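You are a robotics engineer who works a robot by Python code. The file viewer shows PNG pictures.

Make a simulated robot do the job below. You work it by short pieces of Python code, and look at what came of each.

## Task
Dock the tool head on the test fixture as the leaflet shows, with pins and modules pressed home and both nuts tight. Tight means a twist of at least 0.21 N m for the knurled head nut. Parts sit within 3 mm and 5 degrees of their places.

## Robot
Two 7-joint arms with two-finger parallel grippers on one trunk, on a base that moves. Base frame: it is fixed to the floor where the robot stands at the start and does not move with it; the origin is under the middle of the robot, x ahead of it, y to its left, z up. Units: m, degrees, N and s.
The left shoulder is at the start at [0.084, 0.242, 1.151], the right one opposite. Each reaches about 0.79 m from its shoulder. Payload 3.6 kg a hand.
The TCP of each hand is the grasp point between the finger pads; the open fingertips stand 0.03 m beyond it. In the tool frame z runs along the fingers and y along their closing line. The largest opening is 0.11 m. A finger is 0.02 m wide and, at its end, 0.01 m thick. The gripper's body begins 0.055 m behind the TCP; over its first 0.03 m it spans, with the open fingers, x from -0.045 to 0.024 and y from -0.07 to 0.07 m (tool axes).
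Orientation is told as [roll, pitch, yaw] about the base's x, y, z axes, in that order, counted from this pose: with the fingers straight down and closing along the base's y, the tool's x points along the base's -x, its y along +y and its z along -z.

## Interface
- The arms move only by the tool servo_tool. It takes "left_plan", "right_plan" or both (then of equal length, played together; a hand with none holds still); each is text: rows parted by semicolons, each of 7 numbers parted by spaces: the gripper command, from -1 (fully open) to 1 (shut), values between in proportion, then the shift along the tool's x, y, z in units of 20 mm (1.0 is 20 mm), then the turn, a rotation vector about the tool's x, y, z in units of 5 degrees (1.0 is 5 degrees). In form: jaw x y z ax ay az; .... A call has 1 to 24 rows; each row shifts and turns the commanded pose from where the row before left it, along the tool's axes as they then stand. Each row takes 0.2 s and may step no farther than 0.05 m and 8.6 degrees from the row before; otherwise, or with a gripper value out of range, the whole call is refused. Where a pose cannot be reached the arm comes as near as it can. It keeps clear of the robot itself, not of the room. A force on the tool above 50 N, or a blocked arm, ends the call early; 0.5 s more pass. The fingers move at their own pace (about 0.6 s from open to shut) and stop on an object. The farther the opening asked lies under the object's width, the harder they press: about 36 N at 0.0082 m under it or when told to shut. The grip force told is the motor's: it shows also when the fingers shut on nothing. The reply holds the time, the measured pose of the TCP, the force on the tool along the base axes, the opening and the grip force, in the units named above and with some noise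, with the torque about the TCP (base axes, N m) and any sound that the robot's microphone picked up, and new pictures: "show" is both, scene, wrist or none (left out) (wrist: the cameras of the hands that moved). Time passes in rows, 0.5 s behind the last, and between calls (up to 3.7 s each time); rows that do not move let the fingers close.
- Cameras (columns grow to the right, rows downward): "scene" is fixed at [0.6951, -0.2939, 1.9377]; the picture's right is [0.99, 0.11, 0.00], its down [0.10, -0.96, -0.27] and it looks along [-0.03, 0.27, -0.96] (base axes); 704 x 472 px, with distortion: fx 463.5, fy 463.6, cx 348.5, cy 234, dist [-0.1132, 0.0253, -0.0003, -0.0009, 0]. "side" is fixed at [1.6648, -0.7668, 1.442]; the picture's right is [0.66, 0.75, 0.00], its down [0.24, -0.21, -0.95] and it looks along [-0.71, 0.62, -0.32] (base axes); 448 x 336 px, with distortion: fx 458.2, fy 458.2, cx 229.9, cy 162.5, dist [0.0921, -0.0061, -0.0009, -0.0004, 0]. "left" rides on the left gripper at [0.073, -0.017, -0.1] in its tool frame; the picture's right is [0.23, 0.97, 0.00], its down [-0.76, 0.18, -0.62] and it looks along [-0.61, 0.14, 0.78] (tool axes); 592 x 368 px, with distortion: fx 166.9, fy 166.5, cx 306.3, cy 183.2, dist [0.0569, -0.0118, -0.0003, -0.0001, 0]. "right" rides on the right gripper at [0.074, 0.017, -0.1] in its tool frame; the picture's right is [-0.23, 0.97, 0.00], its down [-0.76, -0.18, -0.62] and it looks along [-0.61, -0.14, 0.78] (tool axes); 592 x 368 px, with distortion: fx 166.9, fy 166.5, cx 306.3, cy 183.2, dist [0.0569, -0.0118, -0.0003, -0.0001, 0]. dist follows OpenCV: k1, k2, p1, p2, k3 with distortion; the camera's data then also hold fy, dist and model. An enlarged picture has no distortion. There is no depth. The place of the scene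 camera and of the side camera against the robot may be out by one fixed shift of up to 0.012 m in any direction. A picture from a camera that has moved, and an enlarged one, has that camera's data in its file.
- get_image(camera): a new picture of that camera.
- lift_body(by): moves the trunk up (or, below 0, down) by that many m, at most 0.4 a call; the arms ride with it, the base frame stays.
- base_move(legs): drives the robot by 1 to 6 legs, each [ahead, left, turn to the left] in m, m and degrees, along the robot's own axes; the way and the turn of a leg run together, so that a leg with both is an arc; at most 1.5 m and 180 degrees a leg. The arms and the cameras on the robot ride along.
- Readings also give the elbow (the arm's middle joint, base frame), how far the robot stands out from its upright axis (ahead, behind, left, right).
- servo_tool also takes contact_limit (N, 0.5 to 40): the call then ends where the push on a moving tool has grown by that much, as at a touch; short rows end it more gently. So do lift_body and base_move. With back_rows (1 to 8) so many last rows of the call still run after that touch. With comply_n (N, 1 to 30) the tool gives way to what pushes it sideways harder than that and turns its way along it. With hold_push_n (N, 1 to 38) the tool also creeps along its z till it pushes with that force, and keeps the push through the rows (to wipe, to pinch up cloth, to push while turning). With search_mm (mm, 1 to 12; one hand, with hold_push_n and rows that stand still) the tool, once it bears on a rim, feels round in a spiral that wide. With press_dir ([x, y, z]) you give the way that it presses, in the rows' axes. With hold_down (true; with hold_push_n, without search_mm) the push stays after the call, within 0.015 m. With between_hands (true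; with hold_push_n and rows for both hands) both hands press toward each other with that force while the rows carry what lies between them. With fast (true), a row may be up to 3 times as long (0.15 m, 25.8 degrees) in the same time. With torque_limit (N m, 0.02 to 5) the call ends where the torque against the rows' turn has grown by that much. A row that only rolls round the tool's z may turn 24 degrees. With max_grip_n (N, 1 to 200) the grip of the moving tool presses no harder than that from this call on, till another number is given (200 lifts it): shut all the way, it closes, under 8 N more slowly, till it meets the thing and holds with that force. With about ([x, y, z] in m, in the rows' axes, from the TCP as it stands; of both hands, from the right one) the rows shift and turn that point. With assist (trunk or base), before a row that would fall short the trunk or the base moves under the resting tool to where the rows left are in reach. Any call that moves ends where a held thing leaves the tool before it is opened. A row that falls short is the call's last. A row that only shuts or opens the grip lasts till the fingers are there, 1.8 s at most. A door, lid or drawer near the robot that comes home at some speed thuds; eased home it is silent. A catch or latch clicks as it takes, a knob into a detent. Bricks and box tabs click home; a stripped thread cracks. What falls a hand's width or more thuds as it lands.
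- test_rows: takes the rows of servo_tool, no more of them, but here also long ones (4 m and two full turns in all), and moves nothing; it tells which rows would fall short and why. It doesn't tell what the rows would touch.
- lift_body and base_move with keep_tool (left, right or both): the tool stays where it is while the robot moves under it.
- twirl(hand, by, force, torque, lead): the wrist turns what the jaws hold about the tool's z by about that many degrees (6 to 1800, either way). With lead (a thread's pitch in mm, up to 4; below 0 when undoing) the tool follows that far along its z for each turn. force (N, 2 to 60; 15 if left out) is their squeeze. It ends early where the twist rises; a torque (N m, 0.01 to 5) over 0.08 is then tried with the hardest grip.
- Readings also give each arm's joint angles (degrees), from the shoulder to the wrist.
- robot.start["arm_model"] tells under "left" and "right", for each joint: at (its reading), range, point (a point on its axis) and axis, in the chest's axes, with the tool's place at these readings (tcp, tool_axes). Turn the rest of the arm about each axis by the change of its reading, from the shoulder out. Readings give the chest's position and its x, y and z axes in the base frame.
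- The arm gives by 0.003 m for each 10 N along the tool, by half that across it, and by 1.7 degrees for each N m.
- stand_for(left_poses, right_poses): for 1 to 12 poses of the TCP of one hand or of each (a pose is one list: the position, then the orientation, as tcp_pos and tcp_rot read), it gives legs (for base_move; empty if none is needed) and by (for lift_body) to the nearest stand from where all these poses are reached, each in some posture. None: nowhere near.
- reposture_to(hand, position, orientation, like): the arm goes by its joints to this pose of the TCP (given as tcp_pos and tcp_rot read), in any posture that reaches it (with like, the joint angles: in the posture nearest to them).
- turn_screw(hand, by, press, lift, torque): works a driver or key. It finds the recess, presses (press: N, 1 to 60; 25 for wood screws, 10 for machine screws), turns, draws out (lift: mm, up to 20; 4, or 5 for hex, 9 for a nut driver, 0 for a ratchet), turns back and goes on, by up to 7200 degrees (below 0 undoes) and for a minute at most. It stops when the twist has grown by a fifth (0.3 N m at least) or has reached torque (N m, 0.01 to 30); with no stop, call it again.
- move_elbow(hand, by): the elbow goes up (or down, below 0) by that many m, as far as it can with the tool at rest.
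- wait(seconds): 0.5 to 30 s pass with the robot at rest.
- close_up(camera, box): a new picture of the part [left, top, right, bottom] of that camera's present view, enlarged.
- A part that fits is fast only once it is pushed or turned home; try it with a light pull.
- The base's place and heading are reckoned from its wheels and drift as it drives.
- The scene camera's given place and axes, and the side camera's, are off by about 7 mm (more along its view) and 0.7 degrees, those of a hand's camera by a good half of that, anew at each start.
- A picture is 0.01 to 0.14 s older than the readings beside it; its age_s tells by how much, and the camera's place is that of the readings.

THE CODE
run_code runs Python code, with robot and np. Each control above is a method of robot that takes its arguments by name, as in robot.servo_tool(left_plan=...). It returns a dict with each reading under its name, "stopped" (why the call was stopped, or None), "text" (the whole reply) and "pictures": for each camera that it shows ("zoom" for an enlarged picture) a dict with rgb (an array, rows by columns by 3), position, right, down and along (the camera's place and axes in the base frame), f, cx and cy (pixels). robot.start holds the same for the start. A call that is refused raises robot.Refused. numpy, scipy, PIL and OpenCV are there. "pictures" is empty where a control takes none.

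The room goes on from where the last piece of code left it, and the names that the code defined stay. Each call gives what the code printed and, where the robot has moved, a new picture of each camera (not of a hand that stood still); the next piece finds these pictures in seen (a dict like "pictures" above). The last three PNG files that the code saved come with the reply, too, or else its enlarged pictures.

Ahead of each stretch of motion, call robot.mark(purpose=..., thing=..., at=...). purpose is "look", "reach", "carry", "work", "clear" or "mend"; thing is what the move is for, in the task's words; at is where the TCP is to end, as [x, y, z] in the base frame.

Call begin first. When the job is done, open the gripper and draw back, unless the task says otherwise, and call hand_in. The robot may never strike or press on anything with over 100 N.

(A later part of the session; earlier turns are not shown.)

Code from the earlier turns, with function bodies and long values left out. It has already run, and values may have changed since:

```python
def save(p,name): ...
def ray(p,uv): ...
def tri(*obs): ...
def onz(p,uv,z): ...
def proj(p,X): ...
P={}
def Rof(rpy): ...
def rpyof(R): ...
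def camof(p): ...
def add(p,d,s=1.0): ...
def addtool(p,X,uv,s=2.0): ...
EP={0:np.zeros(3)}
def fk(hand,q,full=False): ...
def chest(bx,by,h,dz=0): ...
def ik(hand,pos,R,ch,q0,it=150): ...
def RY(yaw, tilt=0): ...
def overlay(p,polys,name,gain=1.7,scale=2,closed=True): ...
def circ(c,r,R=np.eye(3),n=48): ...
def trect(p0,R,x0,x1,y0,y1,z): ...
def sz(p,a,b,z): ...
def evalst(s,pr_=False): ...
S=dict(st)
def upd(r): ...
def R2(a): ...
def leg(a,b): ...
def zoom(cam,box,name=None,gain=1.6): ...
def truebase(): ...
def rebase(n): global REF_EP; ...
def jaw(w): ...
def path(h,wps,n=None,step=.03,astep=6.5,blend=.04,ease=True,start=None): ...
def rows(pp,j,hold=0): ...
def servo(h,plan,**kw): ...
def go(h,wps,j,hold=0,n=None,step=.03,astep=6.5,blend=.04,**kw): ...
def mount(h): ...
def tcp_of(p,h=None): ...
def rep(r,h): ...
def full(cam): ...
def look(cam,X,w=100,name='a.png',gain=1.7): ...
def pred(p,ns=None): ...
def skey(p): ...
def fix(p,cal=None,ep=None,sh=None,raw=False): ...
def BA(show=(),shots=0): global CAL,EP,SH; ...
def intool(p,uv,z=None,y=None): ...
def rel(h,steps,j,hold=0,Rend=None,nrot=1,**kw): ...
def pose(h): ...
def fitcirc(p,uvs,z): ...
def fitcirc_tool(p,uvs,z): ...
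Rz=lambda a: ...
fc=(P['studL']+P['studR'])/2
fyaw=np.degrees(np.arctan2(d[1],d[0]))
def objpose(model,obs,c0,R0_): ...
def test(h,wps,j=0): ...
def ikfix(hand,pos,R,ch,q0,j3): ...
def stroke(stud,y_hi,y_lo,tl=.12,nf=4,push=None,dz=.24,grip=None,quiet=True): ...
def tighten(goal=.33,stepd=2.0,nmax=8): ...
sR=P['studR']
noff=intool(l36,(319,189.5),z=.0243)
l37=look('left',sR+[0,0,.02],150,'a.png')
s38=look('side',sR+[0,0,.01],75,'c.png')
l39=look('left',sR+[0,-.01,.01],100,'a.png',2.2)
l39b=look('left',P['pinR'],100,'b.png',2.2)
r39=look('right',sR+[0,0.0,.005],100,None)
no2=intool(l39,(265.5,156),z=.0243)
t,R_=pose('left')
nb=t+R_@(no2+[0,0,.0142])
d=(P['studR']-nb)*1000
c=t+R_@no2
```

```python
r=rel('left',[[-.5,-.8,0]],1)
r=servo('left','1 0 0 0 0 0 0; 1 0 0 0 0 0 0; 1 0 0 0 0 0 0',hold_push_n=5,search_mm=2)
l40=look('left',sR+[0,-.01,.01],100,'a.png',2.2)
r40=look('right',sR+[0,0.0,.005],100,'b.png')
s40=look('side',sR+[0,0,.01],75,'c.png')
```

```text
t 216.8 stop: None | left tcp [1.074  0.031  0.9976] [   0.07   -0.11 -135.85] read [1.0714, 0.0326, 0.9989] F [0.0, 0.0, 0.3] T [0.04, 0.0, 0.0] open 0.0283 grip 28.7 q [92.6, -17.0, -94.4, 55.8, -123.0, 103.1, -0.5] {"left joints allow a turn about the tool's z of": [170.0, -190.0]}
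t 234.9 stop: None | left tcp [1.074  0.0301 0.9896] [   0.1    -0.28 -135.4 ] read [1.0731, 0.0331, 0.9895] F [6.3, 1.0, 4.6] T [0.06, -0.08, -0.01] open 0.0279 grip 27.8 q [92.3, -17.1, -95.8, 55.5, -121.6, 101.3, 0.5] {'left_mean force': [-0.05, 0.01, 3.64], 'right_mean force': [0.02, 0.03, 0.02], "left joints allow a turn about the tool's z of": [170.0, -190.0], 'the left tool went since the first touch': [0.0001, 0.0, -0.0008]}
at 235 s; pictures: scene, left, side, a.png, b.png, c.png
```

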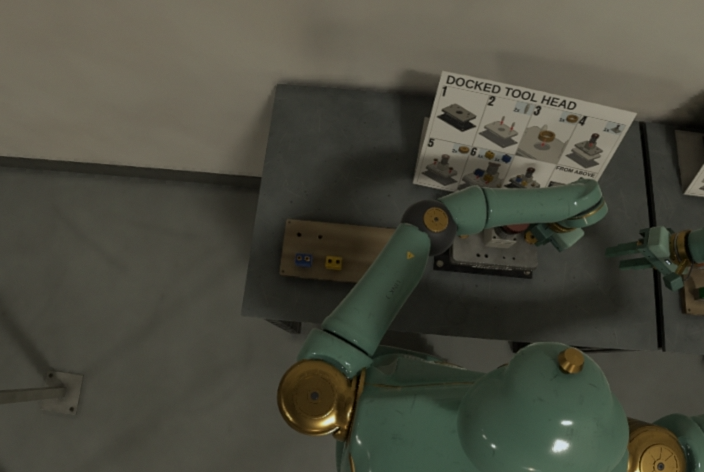

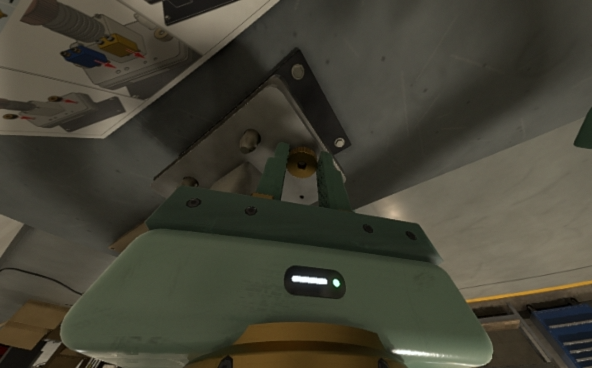

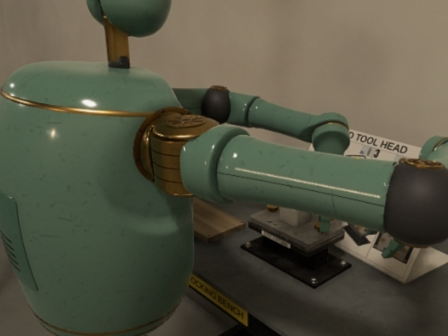

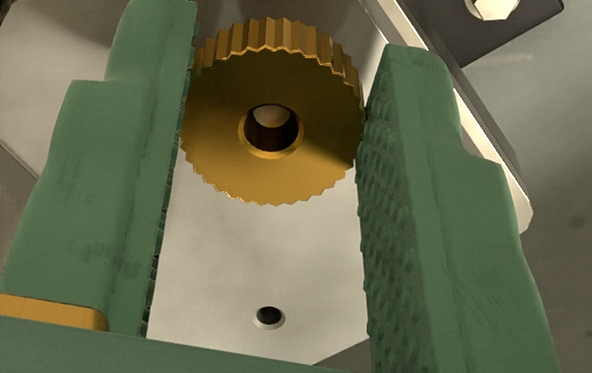

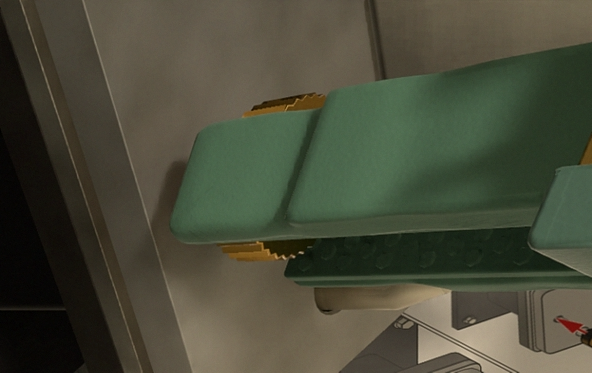

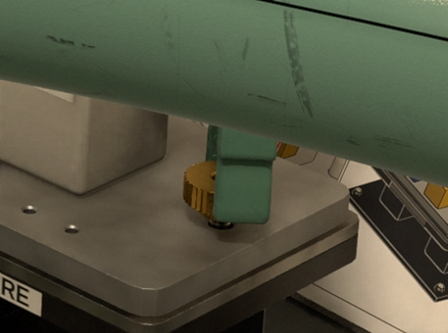

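```python
robot.mark(purpose="work",thing="second nut",at=[1.074,.028,.982])
t,R_=pose('left');AB=[-.0056,0,.028];e=R_.T@[.0007,0,0]/.02
pl_='1 %.4f %.4f 0 0 0 1.0; '%(e[0],e[1])+'; '.join(['1 0 0 0 0 0 1.66']*10)
r=servo('left',pl_,about=AB,hold_push_n=3,torque_limit=.15)
l41=look('left',sR+[0,0,.01],130,'a.png',2)
s41=look('side',sR+[0,0,.01],75,'c.png');c41=look('scene',fc+[.04,0,.13],118,'b.png')
```

```text
t 237.5 stop: None | left tcp [1.074  0.0234 0.9893] [  0.26   0.15 135.72] read [1.0736, 0.0242, 0.9887] F [3.9, -0.1, 3.1] T [0.05, -0.2, -0.02] open 0.0279 grip 27.5 q [97.1, -17.4, -103.3, 57.9, -110.2, 94.7, -83.9] {"left joints allow a turn about the tool's z of": [90.0, -270.0]}
at 238 s; pictures: scene, left, side, a.png, c.png, b.png
```

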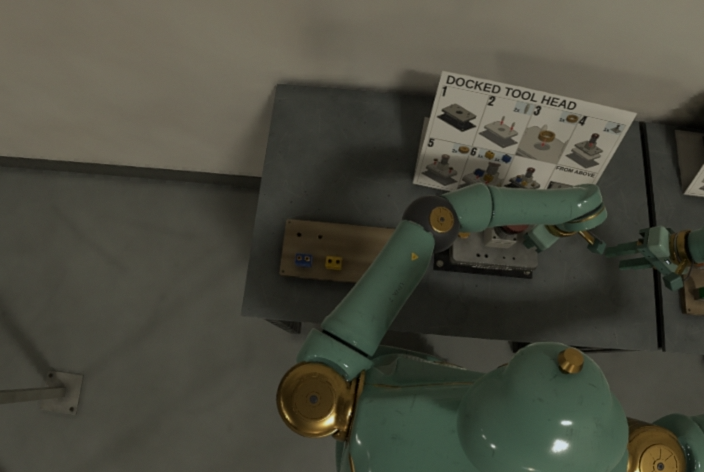

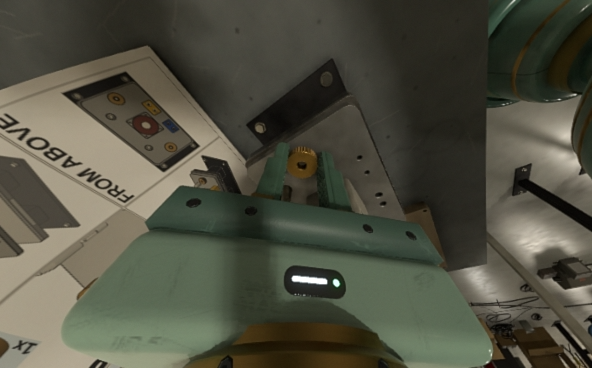

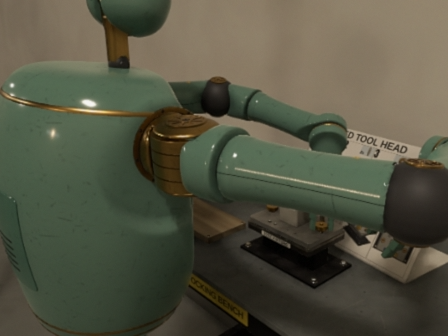

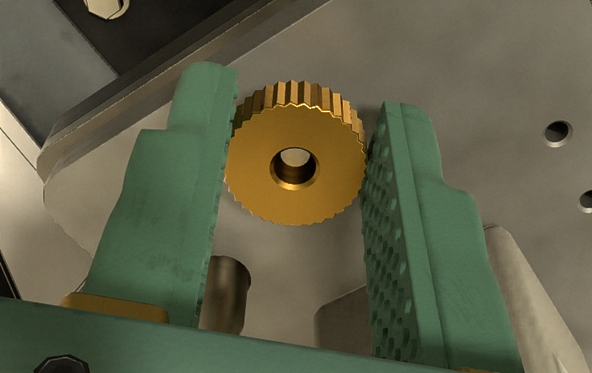

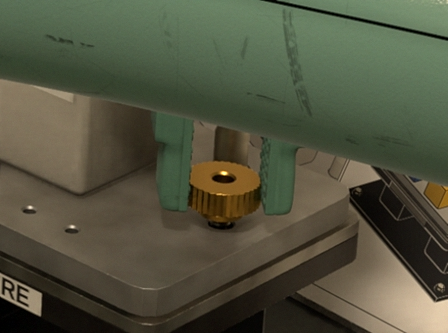

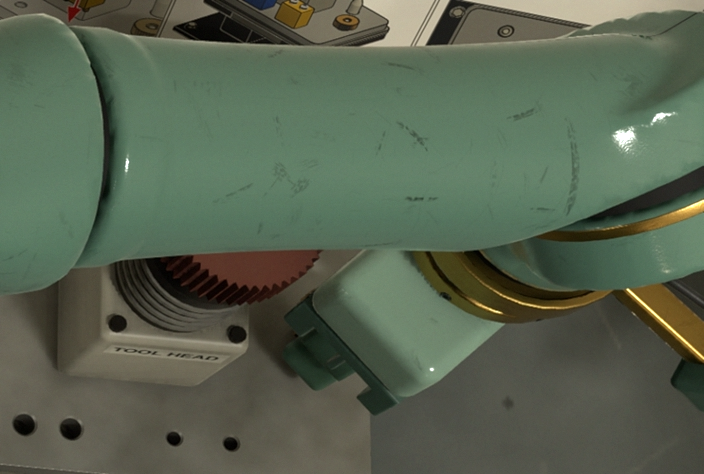

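```python
AB=[-.0052,0,.025];sRt=P['studR']+[.0005,0,0]
for i in range(4):
    b,ok=stroke(sRt,226,137,dz=3.2 if i==0 else .3,nf=5,tl=.14,grip=22)
    if not ok: break
l42=look('left',sR+[0,0,.01],130,'a.png',2)
s42=look('side',sR+[0,0,.01],75,'c.png')
```

```text
Traceback (most recent call last):
  File "code83", line 4, in <module>
    b,ok=stroke(sRt,226,137,dz=3.2 if i==0 else .3,nf=5,tl=.14,grip=22)
         ~~~~~~^^^^^^^^^^^^^^^^^^^^^^^^^^^^^^^^^^^^^^^^^^^^^^^^^^^^^^^^
  File "code68", line 8, in stroke
    a=upd(robot.servo_tool(left_plan='; '.join(pl),about=AB,**kw))
          ~~~~~~~~~~~~~~~~^^^^^^^^^^^^^^^^^^^^^^^^^^^^^^^^^^^^^^^
Refused: row 2 steps farther than a row can; nothing moved
at 238 s; pictures: scene, side
```

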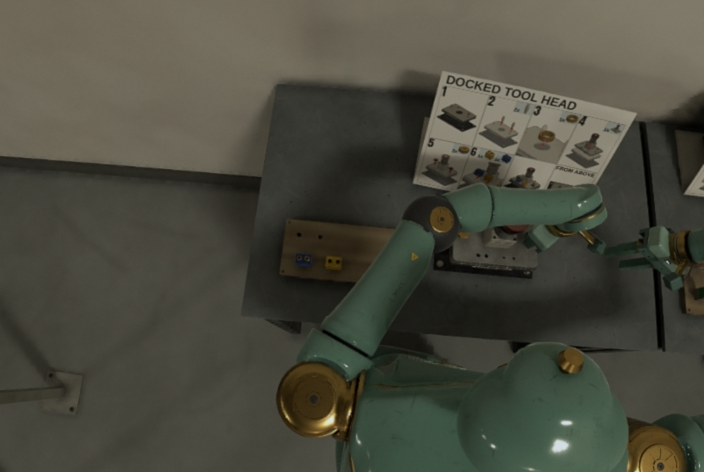

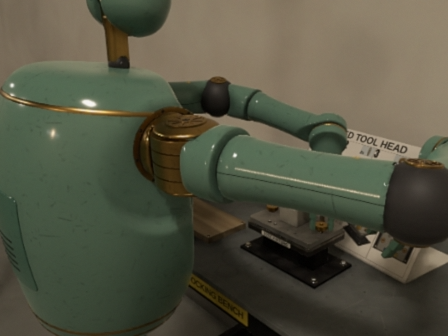

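```python
AB=[-.0048,0,.025]
for i in range(4):
    b,ok=stroke(sRt,225.5,137,dz=3.2 if i==0 else .3,nf=5,tl=.14,grip=22)
    if not ok: break
l42=look('left',sR+[0,0,.01],130,'a.png',2)
s42=look('side',sR+[0,0,.01],75,'c.png')
```

```text
242.6 grip F [2.0, -2.6, 0.2] 0.0285 | end [-1.3  0.2 -1.4] z 0.9841 [  0.2   0.1 136.2] F [6.0, 4.5, -0.6] T [0.14, -0.15, 0.02] None None None
247.2 grip F [2.0, -2.7, 0.3] 0.0285 | end [-1.5  0.8 -0.6] z 0.9850 [  0.3   0.  137.5] F [5.6, 1.1, -0.1] T [0.02, -0.1, 0.0] None None None
252.3 grip F [2.5, -2.2, -0.1] 0.0284 | end [-0.9  0.6 -0.5] z 0.9850 [  0.4   0.4 137. ] F [4.3, -1.3, -0.3] T [-0.01, -0.11, 0.05] None None None
257.1 grip F [1.5, -5.2, 0.2] 0.0285 | end [-1.7  0.1 -2.7] z 0.9829 [  0.7   0.  137.1] F [3.3, -1.6, 1.0] T [0.01, -0.1, 0.0] None None None
at 257 s; pictures: scene, left, side, a.png, c.png
```

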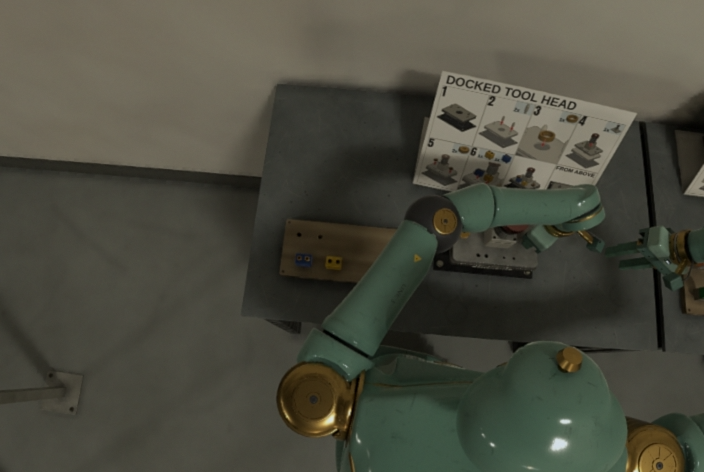

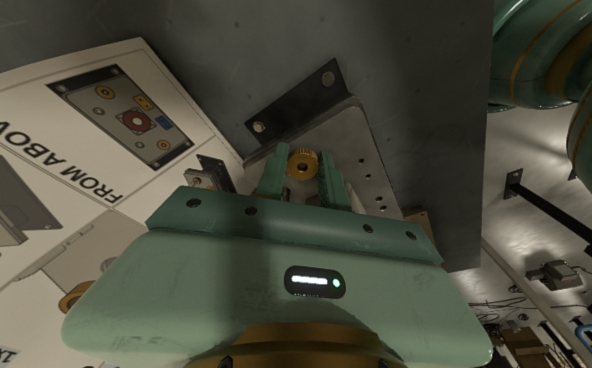

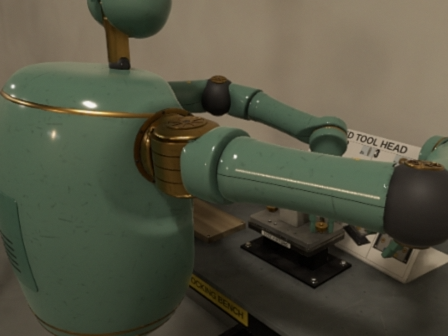

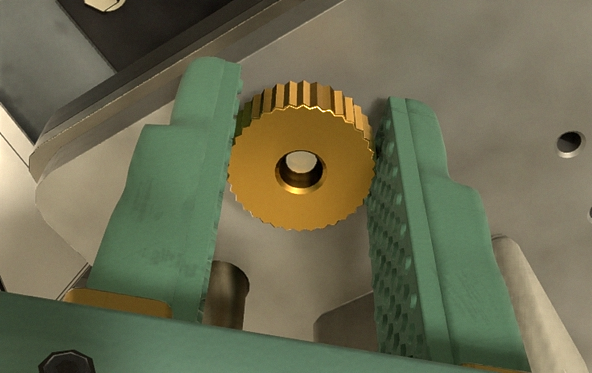

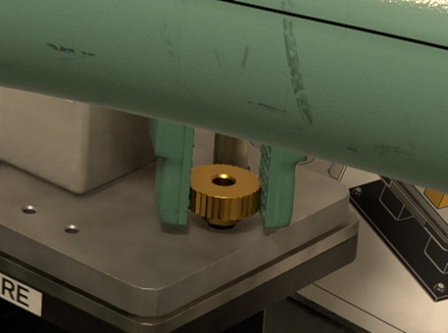

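```python
def stroke(stud,y_hi,y_lo,tl=.12,nf=4,dz=.24,grip=None):
    t,R_=pose('left');y=rpyof(R_)[2];back=(y_hi-y+180)%360-180;o=jaw(.037);Rb_=Rz(back)@R_
    e=np.r_[(stud-(t+R_@AB))[:2],0];e=Rb_.T@e*(.6 if np.linalg.norm(e)>.0012 else 0)
    w=np.degrees(np.cross(R_[:,2],[0,0,-1]));w=Rb_.T@w/5*(.5 if np.linalg.norm(w)>.55 else 0)
    nb=int(np.ceil(abs(back)/23.))
    pl=['%.3f 0 0 0 0 0 0'%o]+['%.3f 0 0 0 0 0 %.4f'%(o,-back/5/nb)]*nb+['%.3f %.4f %.4f %.4f %.4f %.4f 0'%(o,e[0]/.02,e[1]/.02,dz/20,w[0],w[1]),'1 0 0 0 0 0 0']
    kw={} if grip is None else dict(max_grip_n=grip)
    a=upd(robot.servo_tool(left_plan='; '.join(pl),about=AB,**kw))
    if a['stopped'] or np.linalg.norm(a['left_contact_force'])>14: rep(a,'left');return a,False
    b=upd(robot.servo_tool(left_plan='; '.join(['1 0 0 0 0 0 %.4f'%((y_hi-y_lo)/5/nf)]*nf),about=AB,torque_limit=tl))
    t,R_=pose('left')
    print(b['time'],'grip F',a['left_contact_force'],a['left_opening'],'| end',((t+R_@AB-stud)*1000).round(1),'z %.4f'%t[2],rpyof(R_).round(1),'F',b['left_contact_force'],'T',b['left_torque'],b['stopped'],a.get('heard'),b.get('heard'))
    return b,not b['stopped'] and np.linalg.norm(b['left_contact_force'])<14 and t[2]>.9785
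for i in range(14):
    b,ok=stroke(sRt,225.5,137,dz=.12 if i<10 else 0,nf=5 if i<10 else 8,tl=.15,grip=18)
    if not ok: break
l43=look('left',sR+[0,0,.01],130,'a.png',2)
s43=look('side',sR+[0,0,.01],75,'c.png')
```

```text
261.0 grip F [1.0, -3.5, 0.3] 0.0283 | end [ 1.2 -0.4 -2.5] z 0.9830 [  0.2   0.4 137. ] F [4.9, -2.2, 0.5] T [0.01, -0.02, 0.03] None None None
265.6 grip F [1.9, -2.1, 0.7] 0.0285 | end [-1.6 -0.1 -2.1] z 0.9834 [  0.2   0.1 137. ] F [4.0, -3.0, -0.1] T [-0.07, -0.15, 0.02] None None None
269.8 grip F [1.6, -4.5, 0.6] 0.0285 | end [ 0.6 -1.3 -1.5] z 0.9841 [  0.5   0.4 137.1] F [2.6, -4.7, -0.3] T [-0.03, -0.06, 0.04] None None None
274.5 grip F [2.6, -5.6, 1.7] 0.0285 | end [ 0.8  0.1 -2.7] z 0.9829 [  0.1   0.3 136.8] F [4.1, -5.8, -0.5] T [-0.13, -0.07, 0.05] None None None
279.2 grip F [2.4, -1.9, -0.1] 0.0285 | end [ 1.4 -1.8 -1.1] z 0.9845 [  0.2   0.3 137.2] F [3.6, -5.2, 0.1] T [-0.13, -0.1, 0.05] None None None
284.3 grip F [3.0, -4.0, 0.3] 0.0285 | end [-1.2 -1.5 -2.9] z 0.9827 [  0.5   0.1 136.5] F [3.2, -7.1, 0.4] T [-0.18, -0.11, 0.05] None None None
289.2 grip F [3.8, -4.9, 0.8] 0.0285 | end [-0.4  0.3 -0.7] z 0.9848 [  0.3   0.4 137.3] F [1.5, -8.7, 0.4] T [-0.17, -0.07, 0.06] None None None
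294.5 grip F [4.0, -3.9, -0.3] 0.0287 | end [ 2.1 -1.1 -3.1] z 0.9825 [  0.4   0.4 136.7] F [3.9, -9.5, 0.3] T [-0.18, -0.07, 0.03] None None None
299.5 grip F [8.7, -5.7, -0.7] 0.029 | end [-0.4 -1.5 -3.4] z 0.9822 [ -0.1   0.2 137.4] F [5.0, -6.2, 1.1] T [-0.18, -0.11, 0.06] None None None
305.0 grip F [7.2, -7.1, -0.6] 0.0288 | end [ 1.2 -1.2 -1.2] z 0.9843 [  0.3   0.1 136.7] F [3.3, -12.8, 0.4] T [-0.29, -0.1, 0.07] None None None
311.3 grip F [9.6, -8.7, 0.2] 0.0285 | end [ 0.4 -0.8 -3.2] z 0.9824 [  0.3   0.2 137.4] F [4.5, -10.7, -0.3] T [-0.24, -0.17, 0.02] None None None
317.3 grip F [8.7, -8.3, 0.0] 0.0285 | end [ 2.  -1.7 -1.6] z 0.9840 [  0.6   0.5 137.1] F [4.4, -13.2, -1.1] T [-0.26, -0.18, 0.04] None None None
t 321.7 stop: None | left tcp [1.0732 0.0323 0.9833] [   0.28    0.1  -134.69] read [1.0735, 0.0322, 0.984] F [10.7, -10.7, 0.2] T [-0.3, -0.31, 0.15] open 0.0285 grip 17.0 q [102.7, -19.3, -113.4, 56.0, -94.7, 86.0, 5.8] {"left joints allow a turn about the tool's z of": [170.0, -170.0]}
at 322 s; pictures: scene, left, side, a.png, c.png
```

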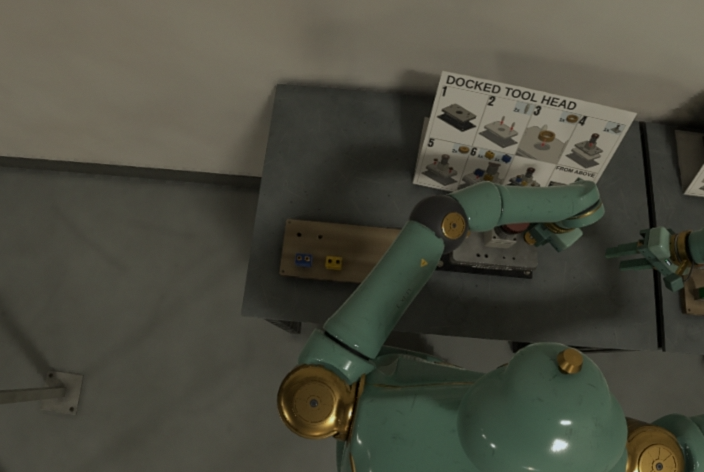

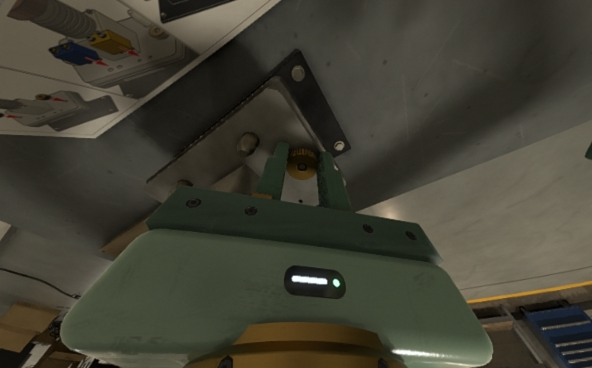

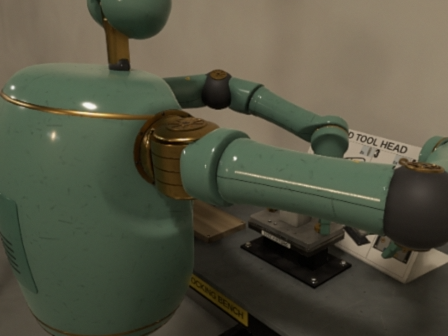

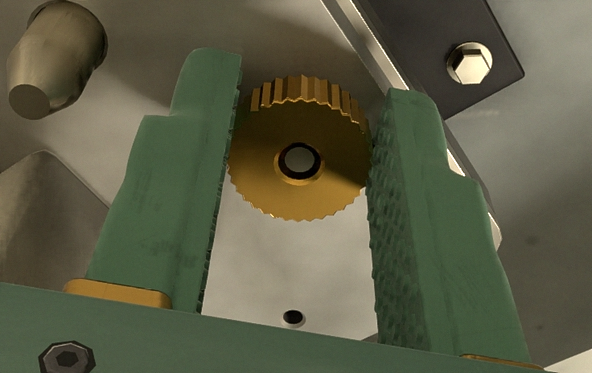

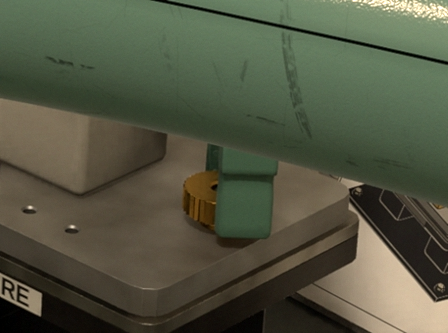

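```python
r=rel('left',[[1.4,-1.8,0]],1)
b=servo('left','; '.join(['1 0 0 0 0 0 %.4f'%(88/5/8)]*8),about=AB,torque_limit=.15)
if not b['stopped']:
    for i in range(3):
        b,ok=stroke(sRt,225.5,137,dz=0,nf=8,tl=.15,grip=18)
        if not ok: break
l43=look('left',sR+[0,0,.01],130,'a.png',2)
s43=look('side',sR+[0,0,.01],75,'c.png')
```

```text
t 322.2 stop: None | left tcp [1.0731 0.0322 0.9833] [   0.19    0.1  -134.71] read [1.0736, 0.0321, 0.984] F [6.2, -8.7, -0.5] T [-0.3, -0.24, 0.09] open 0.0285 grip 16.8 q [102.7, -19.6, -113.4, 55.8, -94.8, 86.1, 5.8] {"left joints allow a turn about the tool's z of": [170.0, -170.0]}
t 324.1 stop: None | left tcp [1.0726 0.0235 0.9828] [ -0.23  -0.03 137.6 ] read [1.0729, 0.0249, 0.9828] F [4.1, -11.8, 3.2] T [-0.29, -0.14, 0.06] open 0.0285 grip 17.0 q [103.9, -19.6, -114.6, 58.1, -93.2, 84.5, -79.6] {"left joints allow a turn about the tool's z of": [90.0, -250.0]}
329.7 grip F [7.5, -7.1, -0.8] 0.0285 | end [ 1.1 -1.7 -0.6] z 0.9850 [ -0.2   0.1 136.6] F [6.4, -8.8, 1.1] T [-0.3, -0.22, 0.02] None None None
335.5 grip F [7.7, -6.4, -0.1] 0.0285 | end [ 0.4 -0.7 -3.9] z 0.9816 [ -0.    0.4 137.1] F [8.1, -12.0, 1.5] T [-0.23, -0.23, 0.05] None None None
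at 335 s; pictures: scene, left, side, a.png, c.png
```

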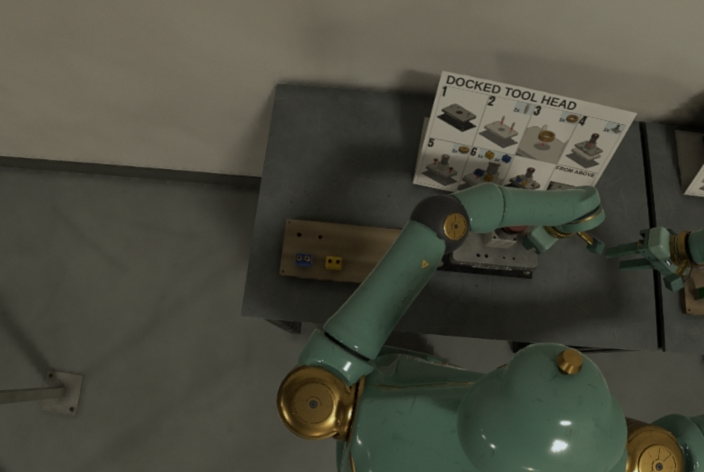

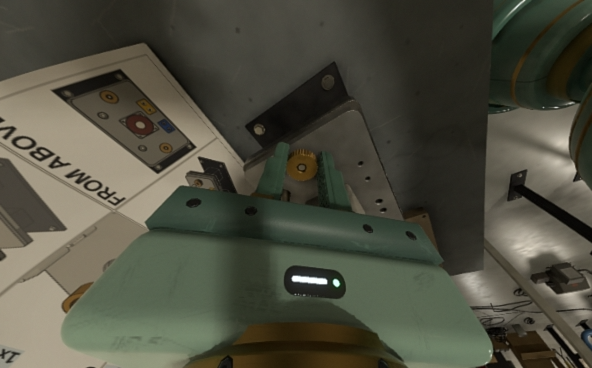

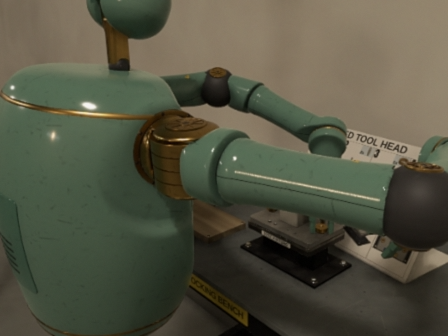

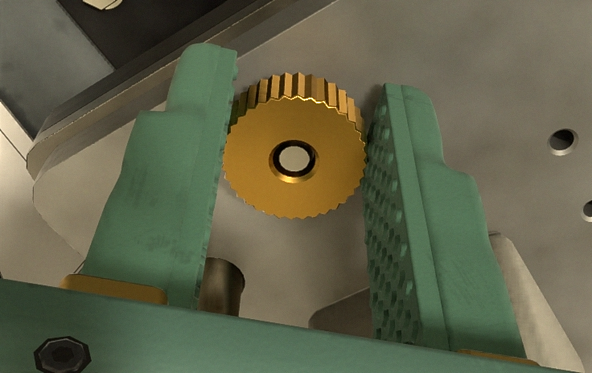

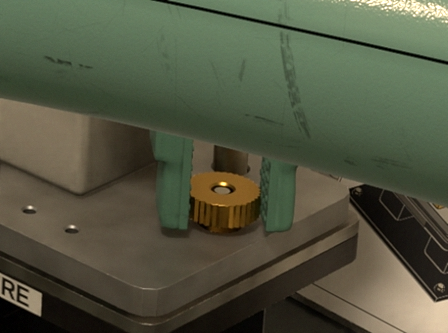

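```python
r=rel('left',[[1.3,-1.9,0],[1.3,-1.9,0]],1)
F=np.array(r['left_contact_force'])
if np.linalg.norm(F[:2])>5: r=rel('left',[[F[0]*.3,F[1]*.3,0]],1)
for i in range(3):
    b,ok=stroke(sRt+[.0005,-.001,0],225.5,137,dz=0,nf=8,tl=.15,grip=18)
    if not ok: break
l43=look('left',sR+[0,0,.01],130,'a.png',2)
s43=look('side',sR+[0,0,.01],75,'c.png')
```

```text
t 336.0 stop: None | left tcp [1.0741 0.025  0.9822] [  0.05   0.14 137.13] read [1.0739, 0.024, 0.9821] F [4.8, -7.7, 1.8] T [-0.3, -0.15, -0.02] open 0.0285 grip 17.7 q [104.1, -19.9, -115.0, 57.9, -92.4, 84.4, -80.2] {"left joints allow a turn about the tool's z of": [90.0, -250.0]}
t 336.5 stop: None | left tcp [1.0734 0.0233 0.9828] [  0.12  -0.16 137.18] read [1.074, 0.024, 0.9821] F [0.5, -4.6, 0.3] T [-0.2, -0.08, 0.05] open 0.0285 grip 17.9 q [104.2, -20.1, -115.1, 58.1, -92.6, 84.5, -79.9] {"left joints allow a turn about the tool's z of": [90.0, -250.0]}
340.8 grip F [-2.5, -1.6, 1.1] 0.0286 | end [-0.1  0.6 -3.1] z 0.9824 [  -0.3    0.1 -155.9] F [0.5, -1.2, 0.6] T [-0.06, -0.03, -0.14] stopped in row 4 (left hand): the torque grew by the amount asked; the commanded pose is now the measured one None None
at 341 s; pictures: scene, left, side, a.png, c.png
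```

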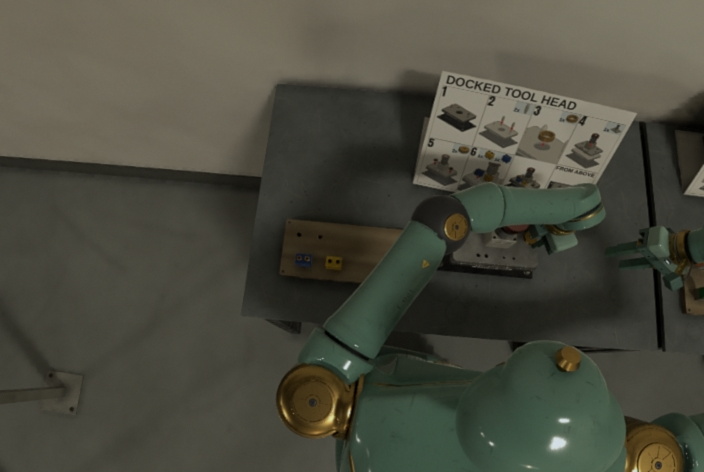

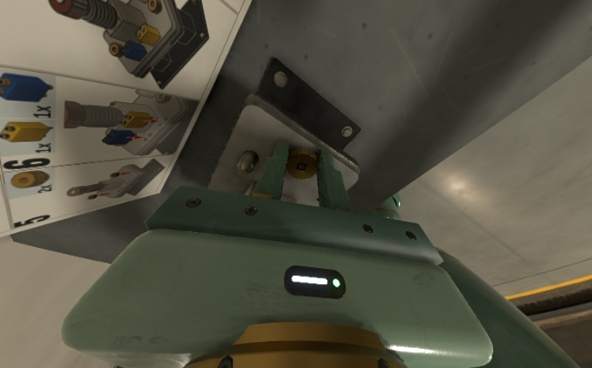

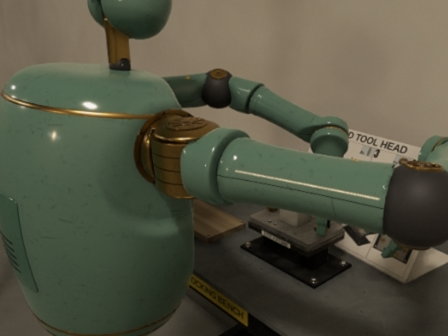

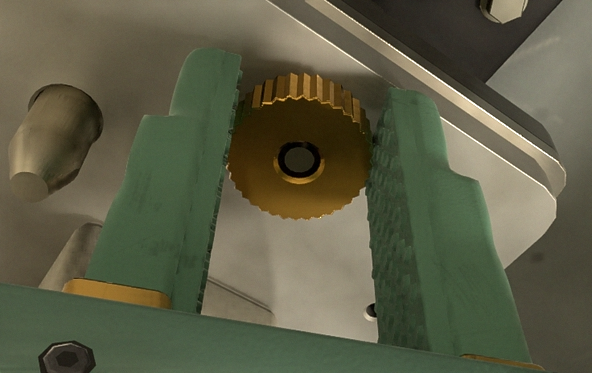

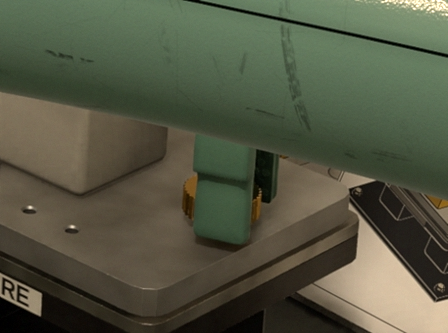

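```python
b=tighten(goal=.34)
l44=look('left',sR+[0,0,.01],130,'a.png',2)
c44=look('scene',(P['blue2']+P['yel1'])/2,118,'b.png');pred(c44,['blue1','blue2','yel1','yel2'])
```

```text
t 341.7 stop: None | left tcp [1.0742 0.0292 0.9824] [  -0.5     0.13 -157.25] read [1.0742, 0.0301, 0.9822] F [-1.7, -1.9, 0.7] T [-0.13, -0.04, 0.23] open 0.0279 grip 34.4 q [103.6, -20.4, -114.8, 56.2, -93.4, 85.1, -15.7] {"left joints allow a turn about the tool's z of": [150.0, -190.0]}
t 342.4 stop: None | left tcp [1.075  0.0295 0.9818] [  -0.26   -0.01 -159.34] read [1.0745, 0.0301, 0.9821] F [-1.8, -4.0, 0.5] T [-0.01, 0.02, 0.28] open 0.028 grip 34.8 q [103.5, -20.5, -114.8, 55.7, -93.2, 85.4, -18.3] {"left joints allow a turn about the tool's z of": [150.0, -190.0]}
t 343.0 stop: None | left tcp [1.075  0.0302 0.9817] [  -0.32    0.03 -161.16] read [1.0749, 0.0295, 0.9828] F [-1.9, -2.5, 0.5] T [-0.05, 0.0, 0.3] open 0.028 grip 34.4 q [103.6, -20.5, -114.9, 55.8, -93.2, 85.3, -20.0] {"left joints allow a turn about the tool's z of": [150.0, -190.0]}
t 343.7 stop: None | left tcp [1.0765 0.0293 0.9826] [  -0.37    0.15 -163.38] read [1.075, 0.0293, 0.9828] F [1.5, -2.8, 1.3] T [-0.02, -0.01, 0.35] open 0.028 grip 35.2 q [103.5, -20.4, -114.8, 56.0, -93.2, 85.1, -22.0] {"left joints allow a turn about the tool's z of": [150.0, -190.0]}
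scene 133 {'blue1': (240.2, 225.3), 'blue2': (287.5, 229.9), 'yel1': (422.6, 243.2), 'yel2': (470.5, 247.7)}
at 344 s; pictures: scene, left, side, a.png, b.png
```

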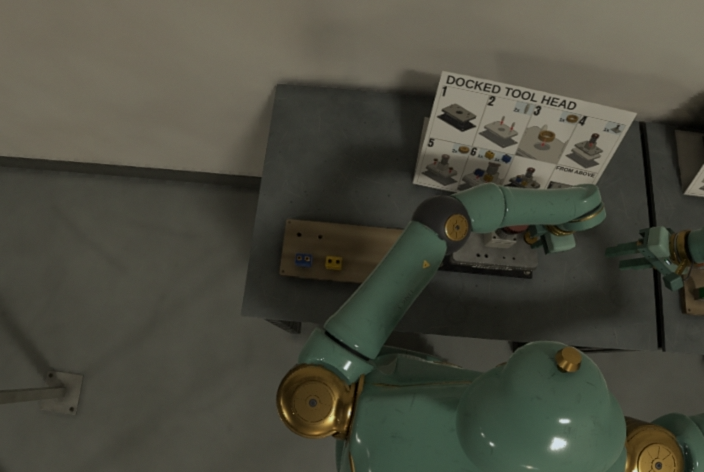

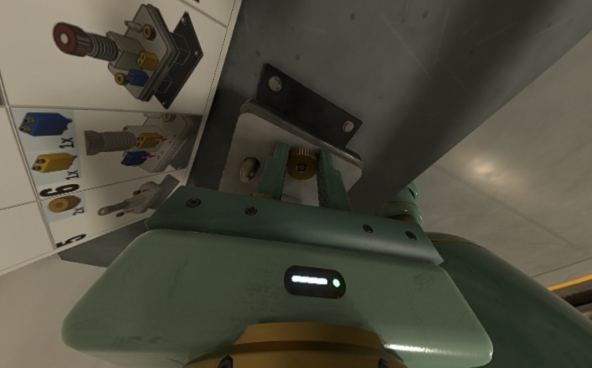

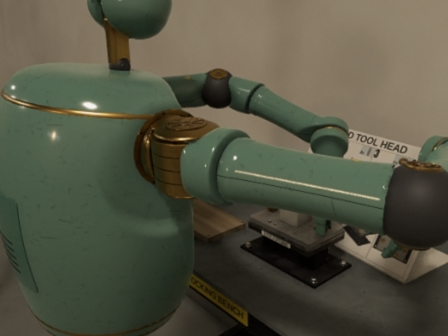

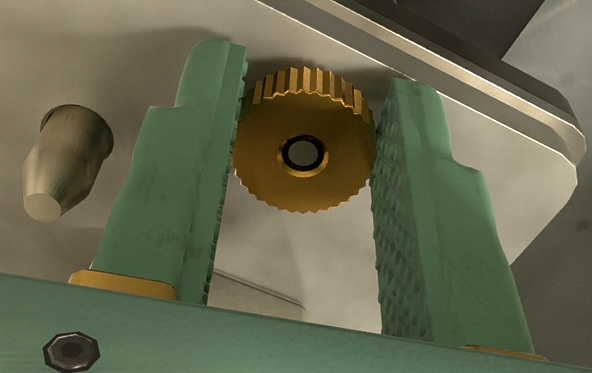

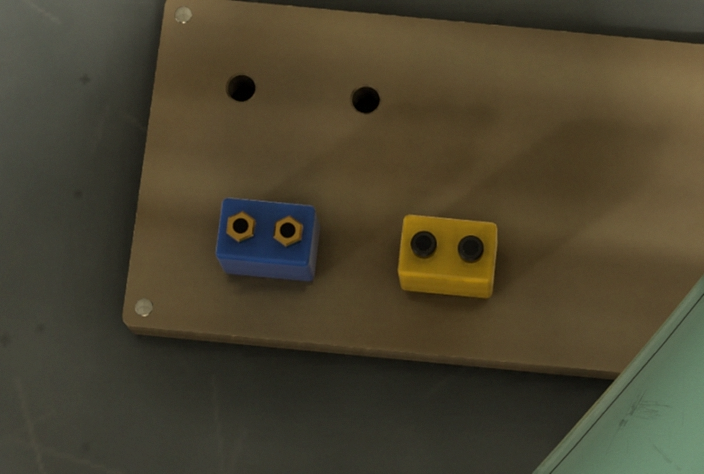

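```python
def gripper_pts(w=.037):
    pts=[]
    for (x0,x1,y0,y1,z0,z1) in[(-.024,.024,-.058,.058,-.097,-.055),(-.045,-.024,-.015,.015,-.091,-.057),(-.036,.036,-.02,.02,-.13,-.1),(-.011,.011,w/2,w/2+.015,-.055,.03),(-.011,.011,-w/2-.015,-w/2,-.055,.03),(.055,.095,-.04,.005,-.12,-.085)]:
        pts.append(np.stack(np.meshgrid(np.linspace(x0,x1,7),np.linspace(y0,y1,13),np.linspace(z0,z1,12)),-1).reshape(-1,3))
    return np.vstack(pts)
def clear_head(t,R_,w=.037):
    X=(gripper_pts(w)@R_.T+t-[fc[0],fc[1],.947])@Rz(fyaw);r_=np.hypot(X[:,0],X[:,1]);z=X[:,2]
    cyl=lambda r0,z0,z1:np.hypot(np.maximum(r_-r0,0),np.maximum(np.maximum(z0-z,z-z1),0)).min()
    box=np.linalg.norm(np.maximum(np.c_[np.abs(X[:,:2])-.0275,z-.058],0),axis=1).min()
    return round(1000*min(cyl(.028,.113,.134),cyl(.024,.055,.108),box),1)
yc=(P['yel1']+P['yel2'])/2;bc=(P['blue1']+P['blue2'])/2;dY=(P['dY1']+P['dY2'])/2;dB=(P['dB1']+P['dB2'])/2;print(yc,bc,dY,dB)
t,R_=pose('left')
for tl in(14,16,18,20):
    Rm=RY(91.8,tl);GT=lambda c,z:np.array([c[0],c[1],z])-Rm@[0,0,.0215]
    print(tl,clear_head(GT(dY,.947+.0235),Rm),
      test('left',[([1.10,0,1.02],RY(185)),([1.05,-.10,1.05],RY(135)),([.85,-.07,1.03],RY(110,5)),(GT(yc,.94),Rm),(GT(yc,.89),Rm),(GT(yc,.93),Rm),(GT([.85,-.06],1.02),Rm),(GT(dY,1.0),Rm),(GT(dY,.97),Rm),(GT([.85,-.06],1.02),Rm),(GT(bc,.94),Rm),(GT(bc,.89),Rm)]))
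```

```text
[ 0.6411 -0.0681  0.9028] [ 0.5712 -0.0701  0.9029] [ 1.025  -0.0216  0.947 ] [ 0.9651 -0.0236  0.947 ]
14 1.3 left hand would fall short: row 4, 6, 7, 11, 12 (row 4: joint 4 at its end (1 is at the shoulder); short by 0.055 m and 5.0 degrees; another posture of the arm reaches the last pose; with assist the robot looks for a place from which the rows are in reach)
16 3.7 left hand would fall short: row 4, 6, 7, 11, 12 (row 4: joint 4 at its end (1 is at the shoulder); short by 0.078 m and 7.0 degrees; another posture of the arm reaches the last pose; with assist the robot looks for a place from which the rows are in reach)
18 6.1 left hand would fall short: row 4, 5, 6, 7, 11, 12 (row 4: joint 4 at its end (1 is at the shoulder); short by 0.09 m and 9.0 degrees; another posture of the arm reaches the last pose; with assist the robot looks for a place from which the rows are in reach)
20 8.0 left hand would fall short: row 4, 5, 6, 7, 11, 12 (row 4: joint 4 at its end (1 is at the shoulder); short by 0.097 m and 10.0 degrees; another posture of the arm reaches the last pose; with assist the robot looks for a place from which the rows are in reach)
at 344 s; pictures: scene, side
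```

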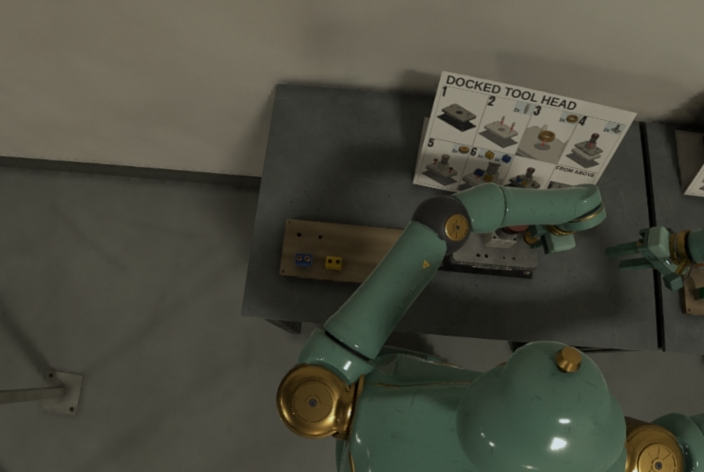

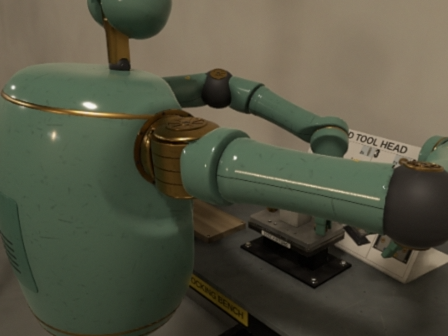

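```python
Rm=RY(91.8,22);ch=(np.array(S['chest position'])+[-.01,-.12,0],np.array(S['chest axes']).T);ok=True
for X in[GT(yc,.89),GT(yc,.94),GT(bc,.89),GT(bc,.94),GT([.8,-.05],1.0),GT(dY,.97),GT(dY,1.0)]:
    q,e,m,el=ik('left',X,Rm,ch,[95,40,-108,115,-125,85,-120]);print(q.round(),round(e,4),round(m),el.round(2));ok&=e<.001
assert ok
t,R_=pose('left')
robot.mark(purpose="clear",thing="second nut",at=[1.11,.02,1.03])
r=servo('left','%.3f 0 0 0 0 0 0'%jaw(.05))
r=go('left',[([t[0]+.008,t[1],1.0],R_),([1.115,.02,1.035],RY(178))],jaw(.05),n=6,blend=.012)
robot.mark(purpose="reach",thing="yellow module",at=list(GT(yc,.89)))
r=upd(robot.base_move(legs=[[-.12,0,0]]));print(r['stopped'],r['robot x, y, heading'],r.get('cut short'));CUR_EP=3;EP[3]=np.zeros(3);rep(r,'left')
l45=look('left',sR+[-.02,-.02,0],130,'a.png',2);pred(l45,['studR','pinR','dY1','dY2','dB1','dB2'])
r45=look('right',dY+[0,.02,0],120,'b.png',2);pred(r45,['studR','pinR','dY1','dY2','dB1','dB2'])
```

```text
[  92.   60. -114.  122. -152.   74. -118.] 0.0 12 [ 0.4  -0.26  1.2 ]
[  99.   62. -113.  126. -147.   80. -123.] 0.0 17 [ 0.4  -0.27  1.23]
[  85.   73. -107.  121. -149.   69. -131.] 0.0 15 [ 0.37 -0.32  1.2 ]
[  94.   75. -106.  125. -143.   76. -137.] 0.0 19 [ 0.36 -0.33  1.22]
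[ 113.   30. -116.  117. -131.   83. -106.] 0.0 27 [ 0.54 -0.17  1.3 ]
[ 102.  -11. -111.   70. -124.   84. -112.] 0.0 12 [ 0.76 -0.16  1.25]
[ 106.  -11. -110.   71. -121.   86. -114.] 0.0 12 [ 0.76 -0.17  1.27]
t 344.5 stop: None | left tcp [1.0743 0.0296 0.9817] [  -0.36    0.09 -163.9 ] read [1.0748, 0.0311, 0.9821] F [0.7, 0.3, 0.4] T [-0.05, 0.03, 0.0] open 0.0502 grip 0.0 q [103.5, -20.4, -114.9, 55.9, -93.2, 85.2, -22.7] {'left_mean force': [0.51, -1.0, 0.16], 'right_mean force': [0.0, -0.07, -0.21], "left joints allow a turn about the tool's z of": [150.0, -190.0]}
t 345.9 stop: None | left tcp [1.1017 0.0229 1.0234] [  -0.29    0.11 -174.65] read [1.1032, 0.0239, 1.0236] F [0.1, 0.2, -0.7] T [0.05, 0.02, -0.02] open 0.0502 grip 0.0 q [92.8, -23.5, -88.1, 48.1, -130.2, 109.7, -44.0] {'left hand out of reach, approached as far as the arm can': 'row 5 (row 5: joint 2 at its end (1 is at the shoulder); short by 0.012 m and 4.0 degrees)', "left joints allow a turn about the tool's z of": [130.0, -210.0]}
None [0.8846, -0.5321, 85.5] None
t 347.7 stop: None | left tcp [ 1.0933 -0.0965  1.023 ] [  -0.29    0.1  -174.67] read [1.0928, -0.0954, 1.0232] F [-1.0, -0.3, -0.5] T [0.0, 0.01, 0.01] open 0.0502 grip 0.0 q [92.9, -23.6, -88.2, 48.1, -130.2, 109.7, -44.0] {}
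left 134 {'studR': (188.1, 82.6), 'dY1': (427.4, 234.4), 'dY2': (425.7, 297.6)}
right 135 {'studR': (261.9, 351.2), 'dY1': (269.6, 157.0), 'dY2': (318.2, 111.5), 'dB2': (405.8, 31.0)}
at 348 s; pictures: scene, right, left, side, a.png, b.png
```

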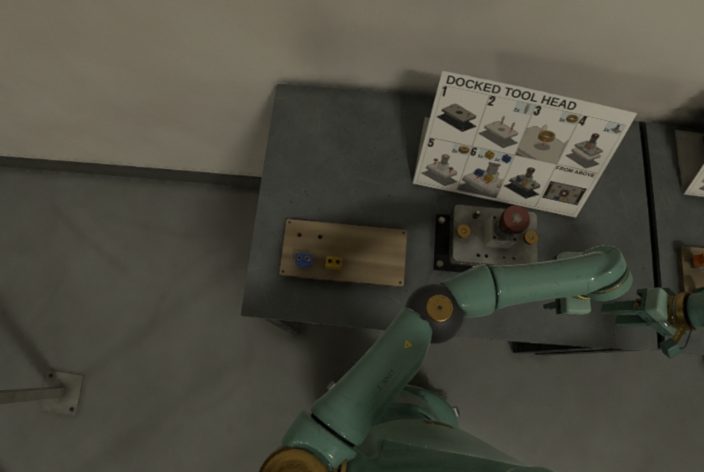

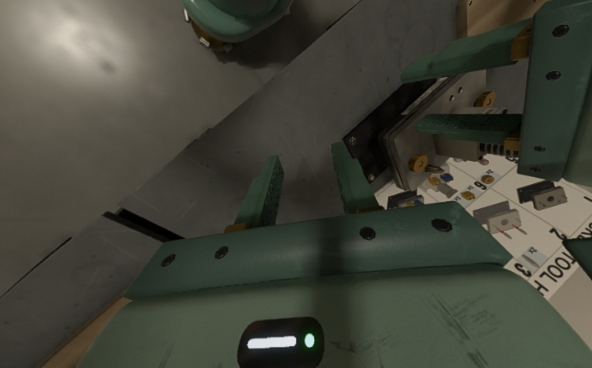

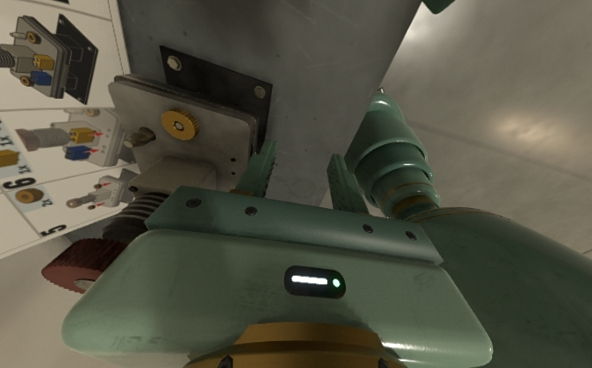

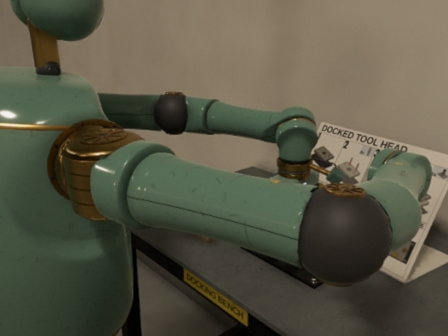

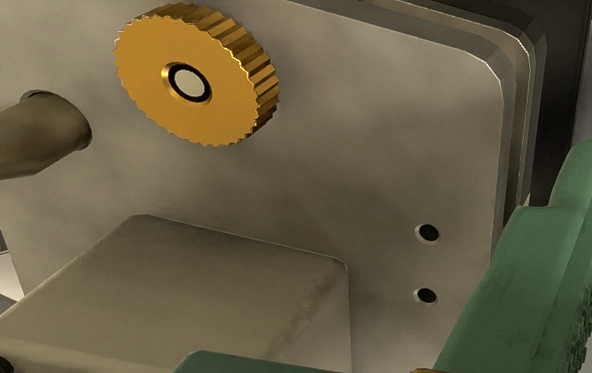

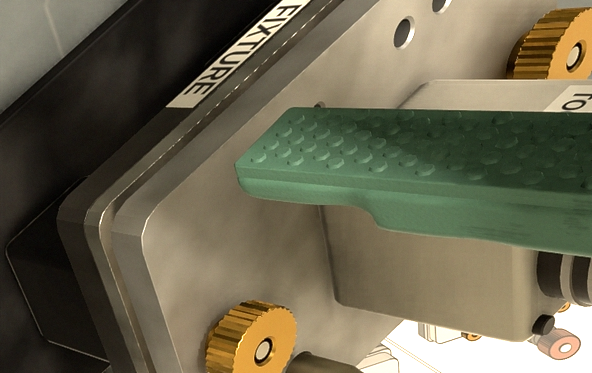

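```python
add(l45,{'studR':(189,83),'dY1':(427.5,233),'dY2':(425.5,296.5)});add(r45,{'studR':(263,350),'dB2':(404.5,32)},1.5)
BA([],2);rebase(3);BA(['yel1','dY1']);print(EP)
yc=(P['yel1']+P['yel2'])/2;bc=(P['blue1']+P['blue2'])/2;dY=(P['dY1']+P['dY2'])/2;dB=(P['dB1']+P['dB2'])/2
d=P['trayFR']-P['trayFL'];tyaw=np.degrees(np.arctan2(d[1],d[0]));Rm=RY(90+tyaw,22);print(tyaw)
pp=path('left',[([1.0,-.125,1.035],RY(160)),([.78,-.095,1.03],RY(112,14)),(GT(yc,.975),Rm),(GT(yc,.928),Rm)],n=21,blend=.04)
pl_=rows(pp,jaw(.051));tx=robot.test_rows(left_plan=pl_)['text'];print(tx);assert 'every' in tx
r=servo('left',pl_)
l46=look('left',yc-[0,0,.01],130,'a.png');pred(l46,['yel1','yel2','blue1','blue2'])
l46b=look('left',bc+[-.015,-.01,-.01],150,'b.png');pred(l46b,['yel1','yel2','blue1','blue2','trayFL'])
```

```text
left [ 2.63  3.15 -8.63] [0.18 0.05 0.04] sd [0.26 0.31 0.46]
right [-0.27 -1.44  5.72] [ 0.12  0.14 -0.45] sd [0.37 0.4  0.54]
 shot left [ 1.1648 -0.0731  1.1232] [-0.1   0.06  0.42] [ 0.01  0.03 -0.  ]
 shot right [ 1.2525 -0.1937  1.1346] [ 0.1  -0.06  0.15] [-0.    0.02 -0.  ]
rms 0.39 tool [ 0.3 -0.7  0.9  0.4 -0.1 -0.3 -0.2  1.6  0.8  0.9  0.6  1.4 -0.5 -0.3 -0.9  0.9  1.2  0.5 -0.7 -0.5 -0.8 -0.8]
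left [ 2.63  3.15 -8.63] [0.18 0.05 0.04] sd [0.26 0.31 0.46]
right [-0.27 -1.44  5.72] [ 0.12  0.14 -0.44] sd [0.37 0.4  0.54]
yel1 [ 0.6316 -0.0683  0.9028] [1.  2.6 0.6]
dY1 [ 1.0357 -0.021   0.9469] [0.8 0.7 0.5]
rms 0.39 tool [ 0.3 -0.7  0.9  0.4 -0.1 -0.3 -0.2  1.6  0.8  0.9  0.6  1.4 -0.5 -0.3 -0.9  0.9  1.2  0.5 -0.7 -0.5 -0.8 -0.8]
{1: array([-0.0004, -0.0019,  0.002 ]), 0: array([-0.0144,  0.006 ,  0.0274]), 2: array([-0.0004,  0.0001,  0.0004]), 3: array([0., 0., 0.])}
1.8708510068842268
every row is in reach
t 352.4 stop: None | left tcp [ 0.6389 -0.0758  0.9483] [ -0.31 -21.97  92.06] read [0.6402, -0.0757, 0.9475] F [0.0, 0.0, -0.2] T [-0.01, 0.0, 0.0] open 0.0502 grip 0.0 q [100.8, 61.8, -117.4, 125.6, -146.9, 75.9, -120.3] {"left joints allow a turn about the tool's z of": [70.0, -320.0]}
left 136 {'yel1': (332.2, 228.3), 'yel2': (248.1, 209.5), 'blue2': (555.4, 279.0)}
left 137 {'blue1': (262.0, 235.0), 'blue2': (196.8, 220.2), 'trayFL': (441.8, 88.0)}
at 352 s; pictures: scene, left, side, a.png, b.png
```

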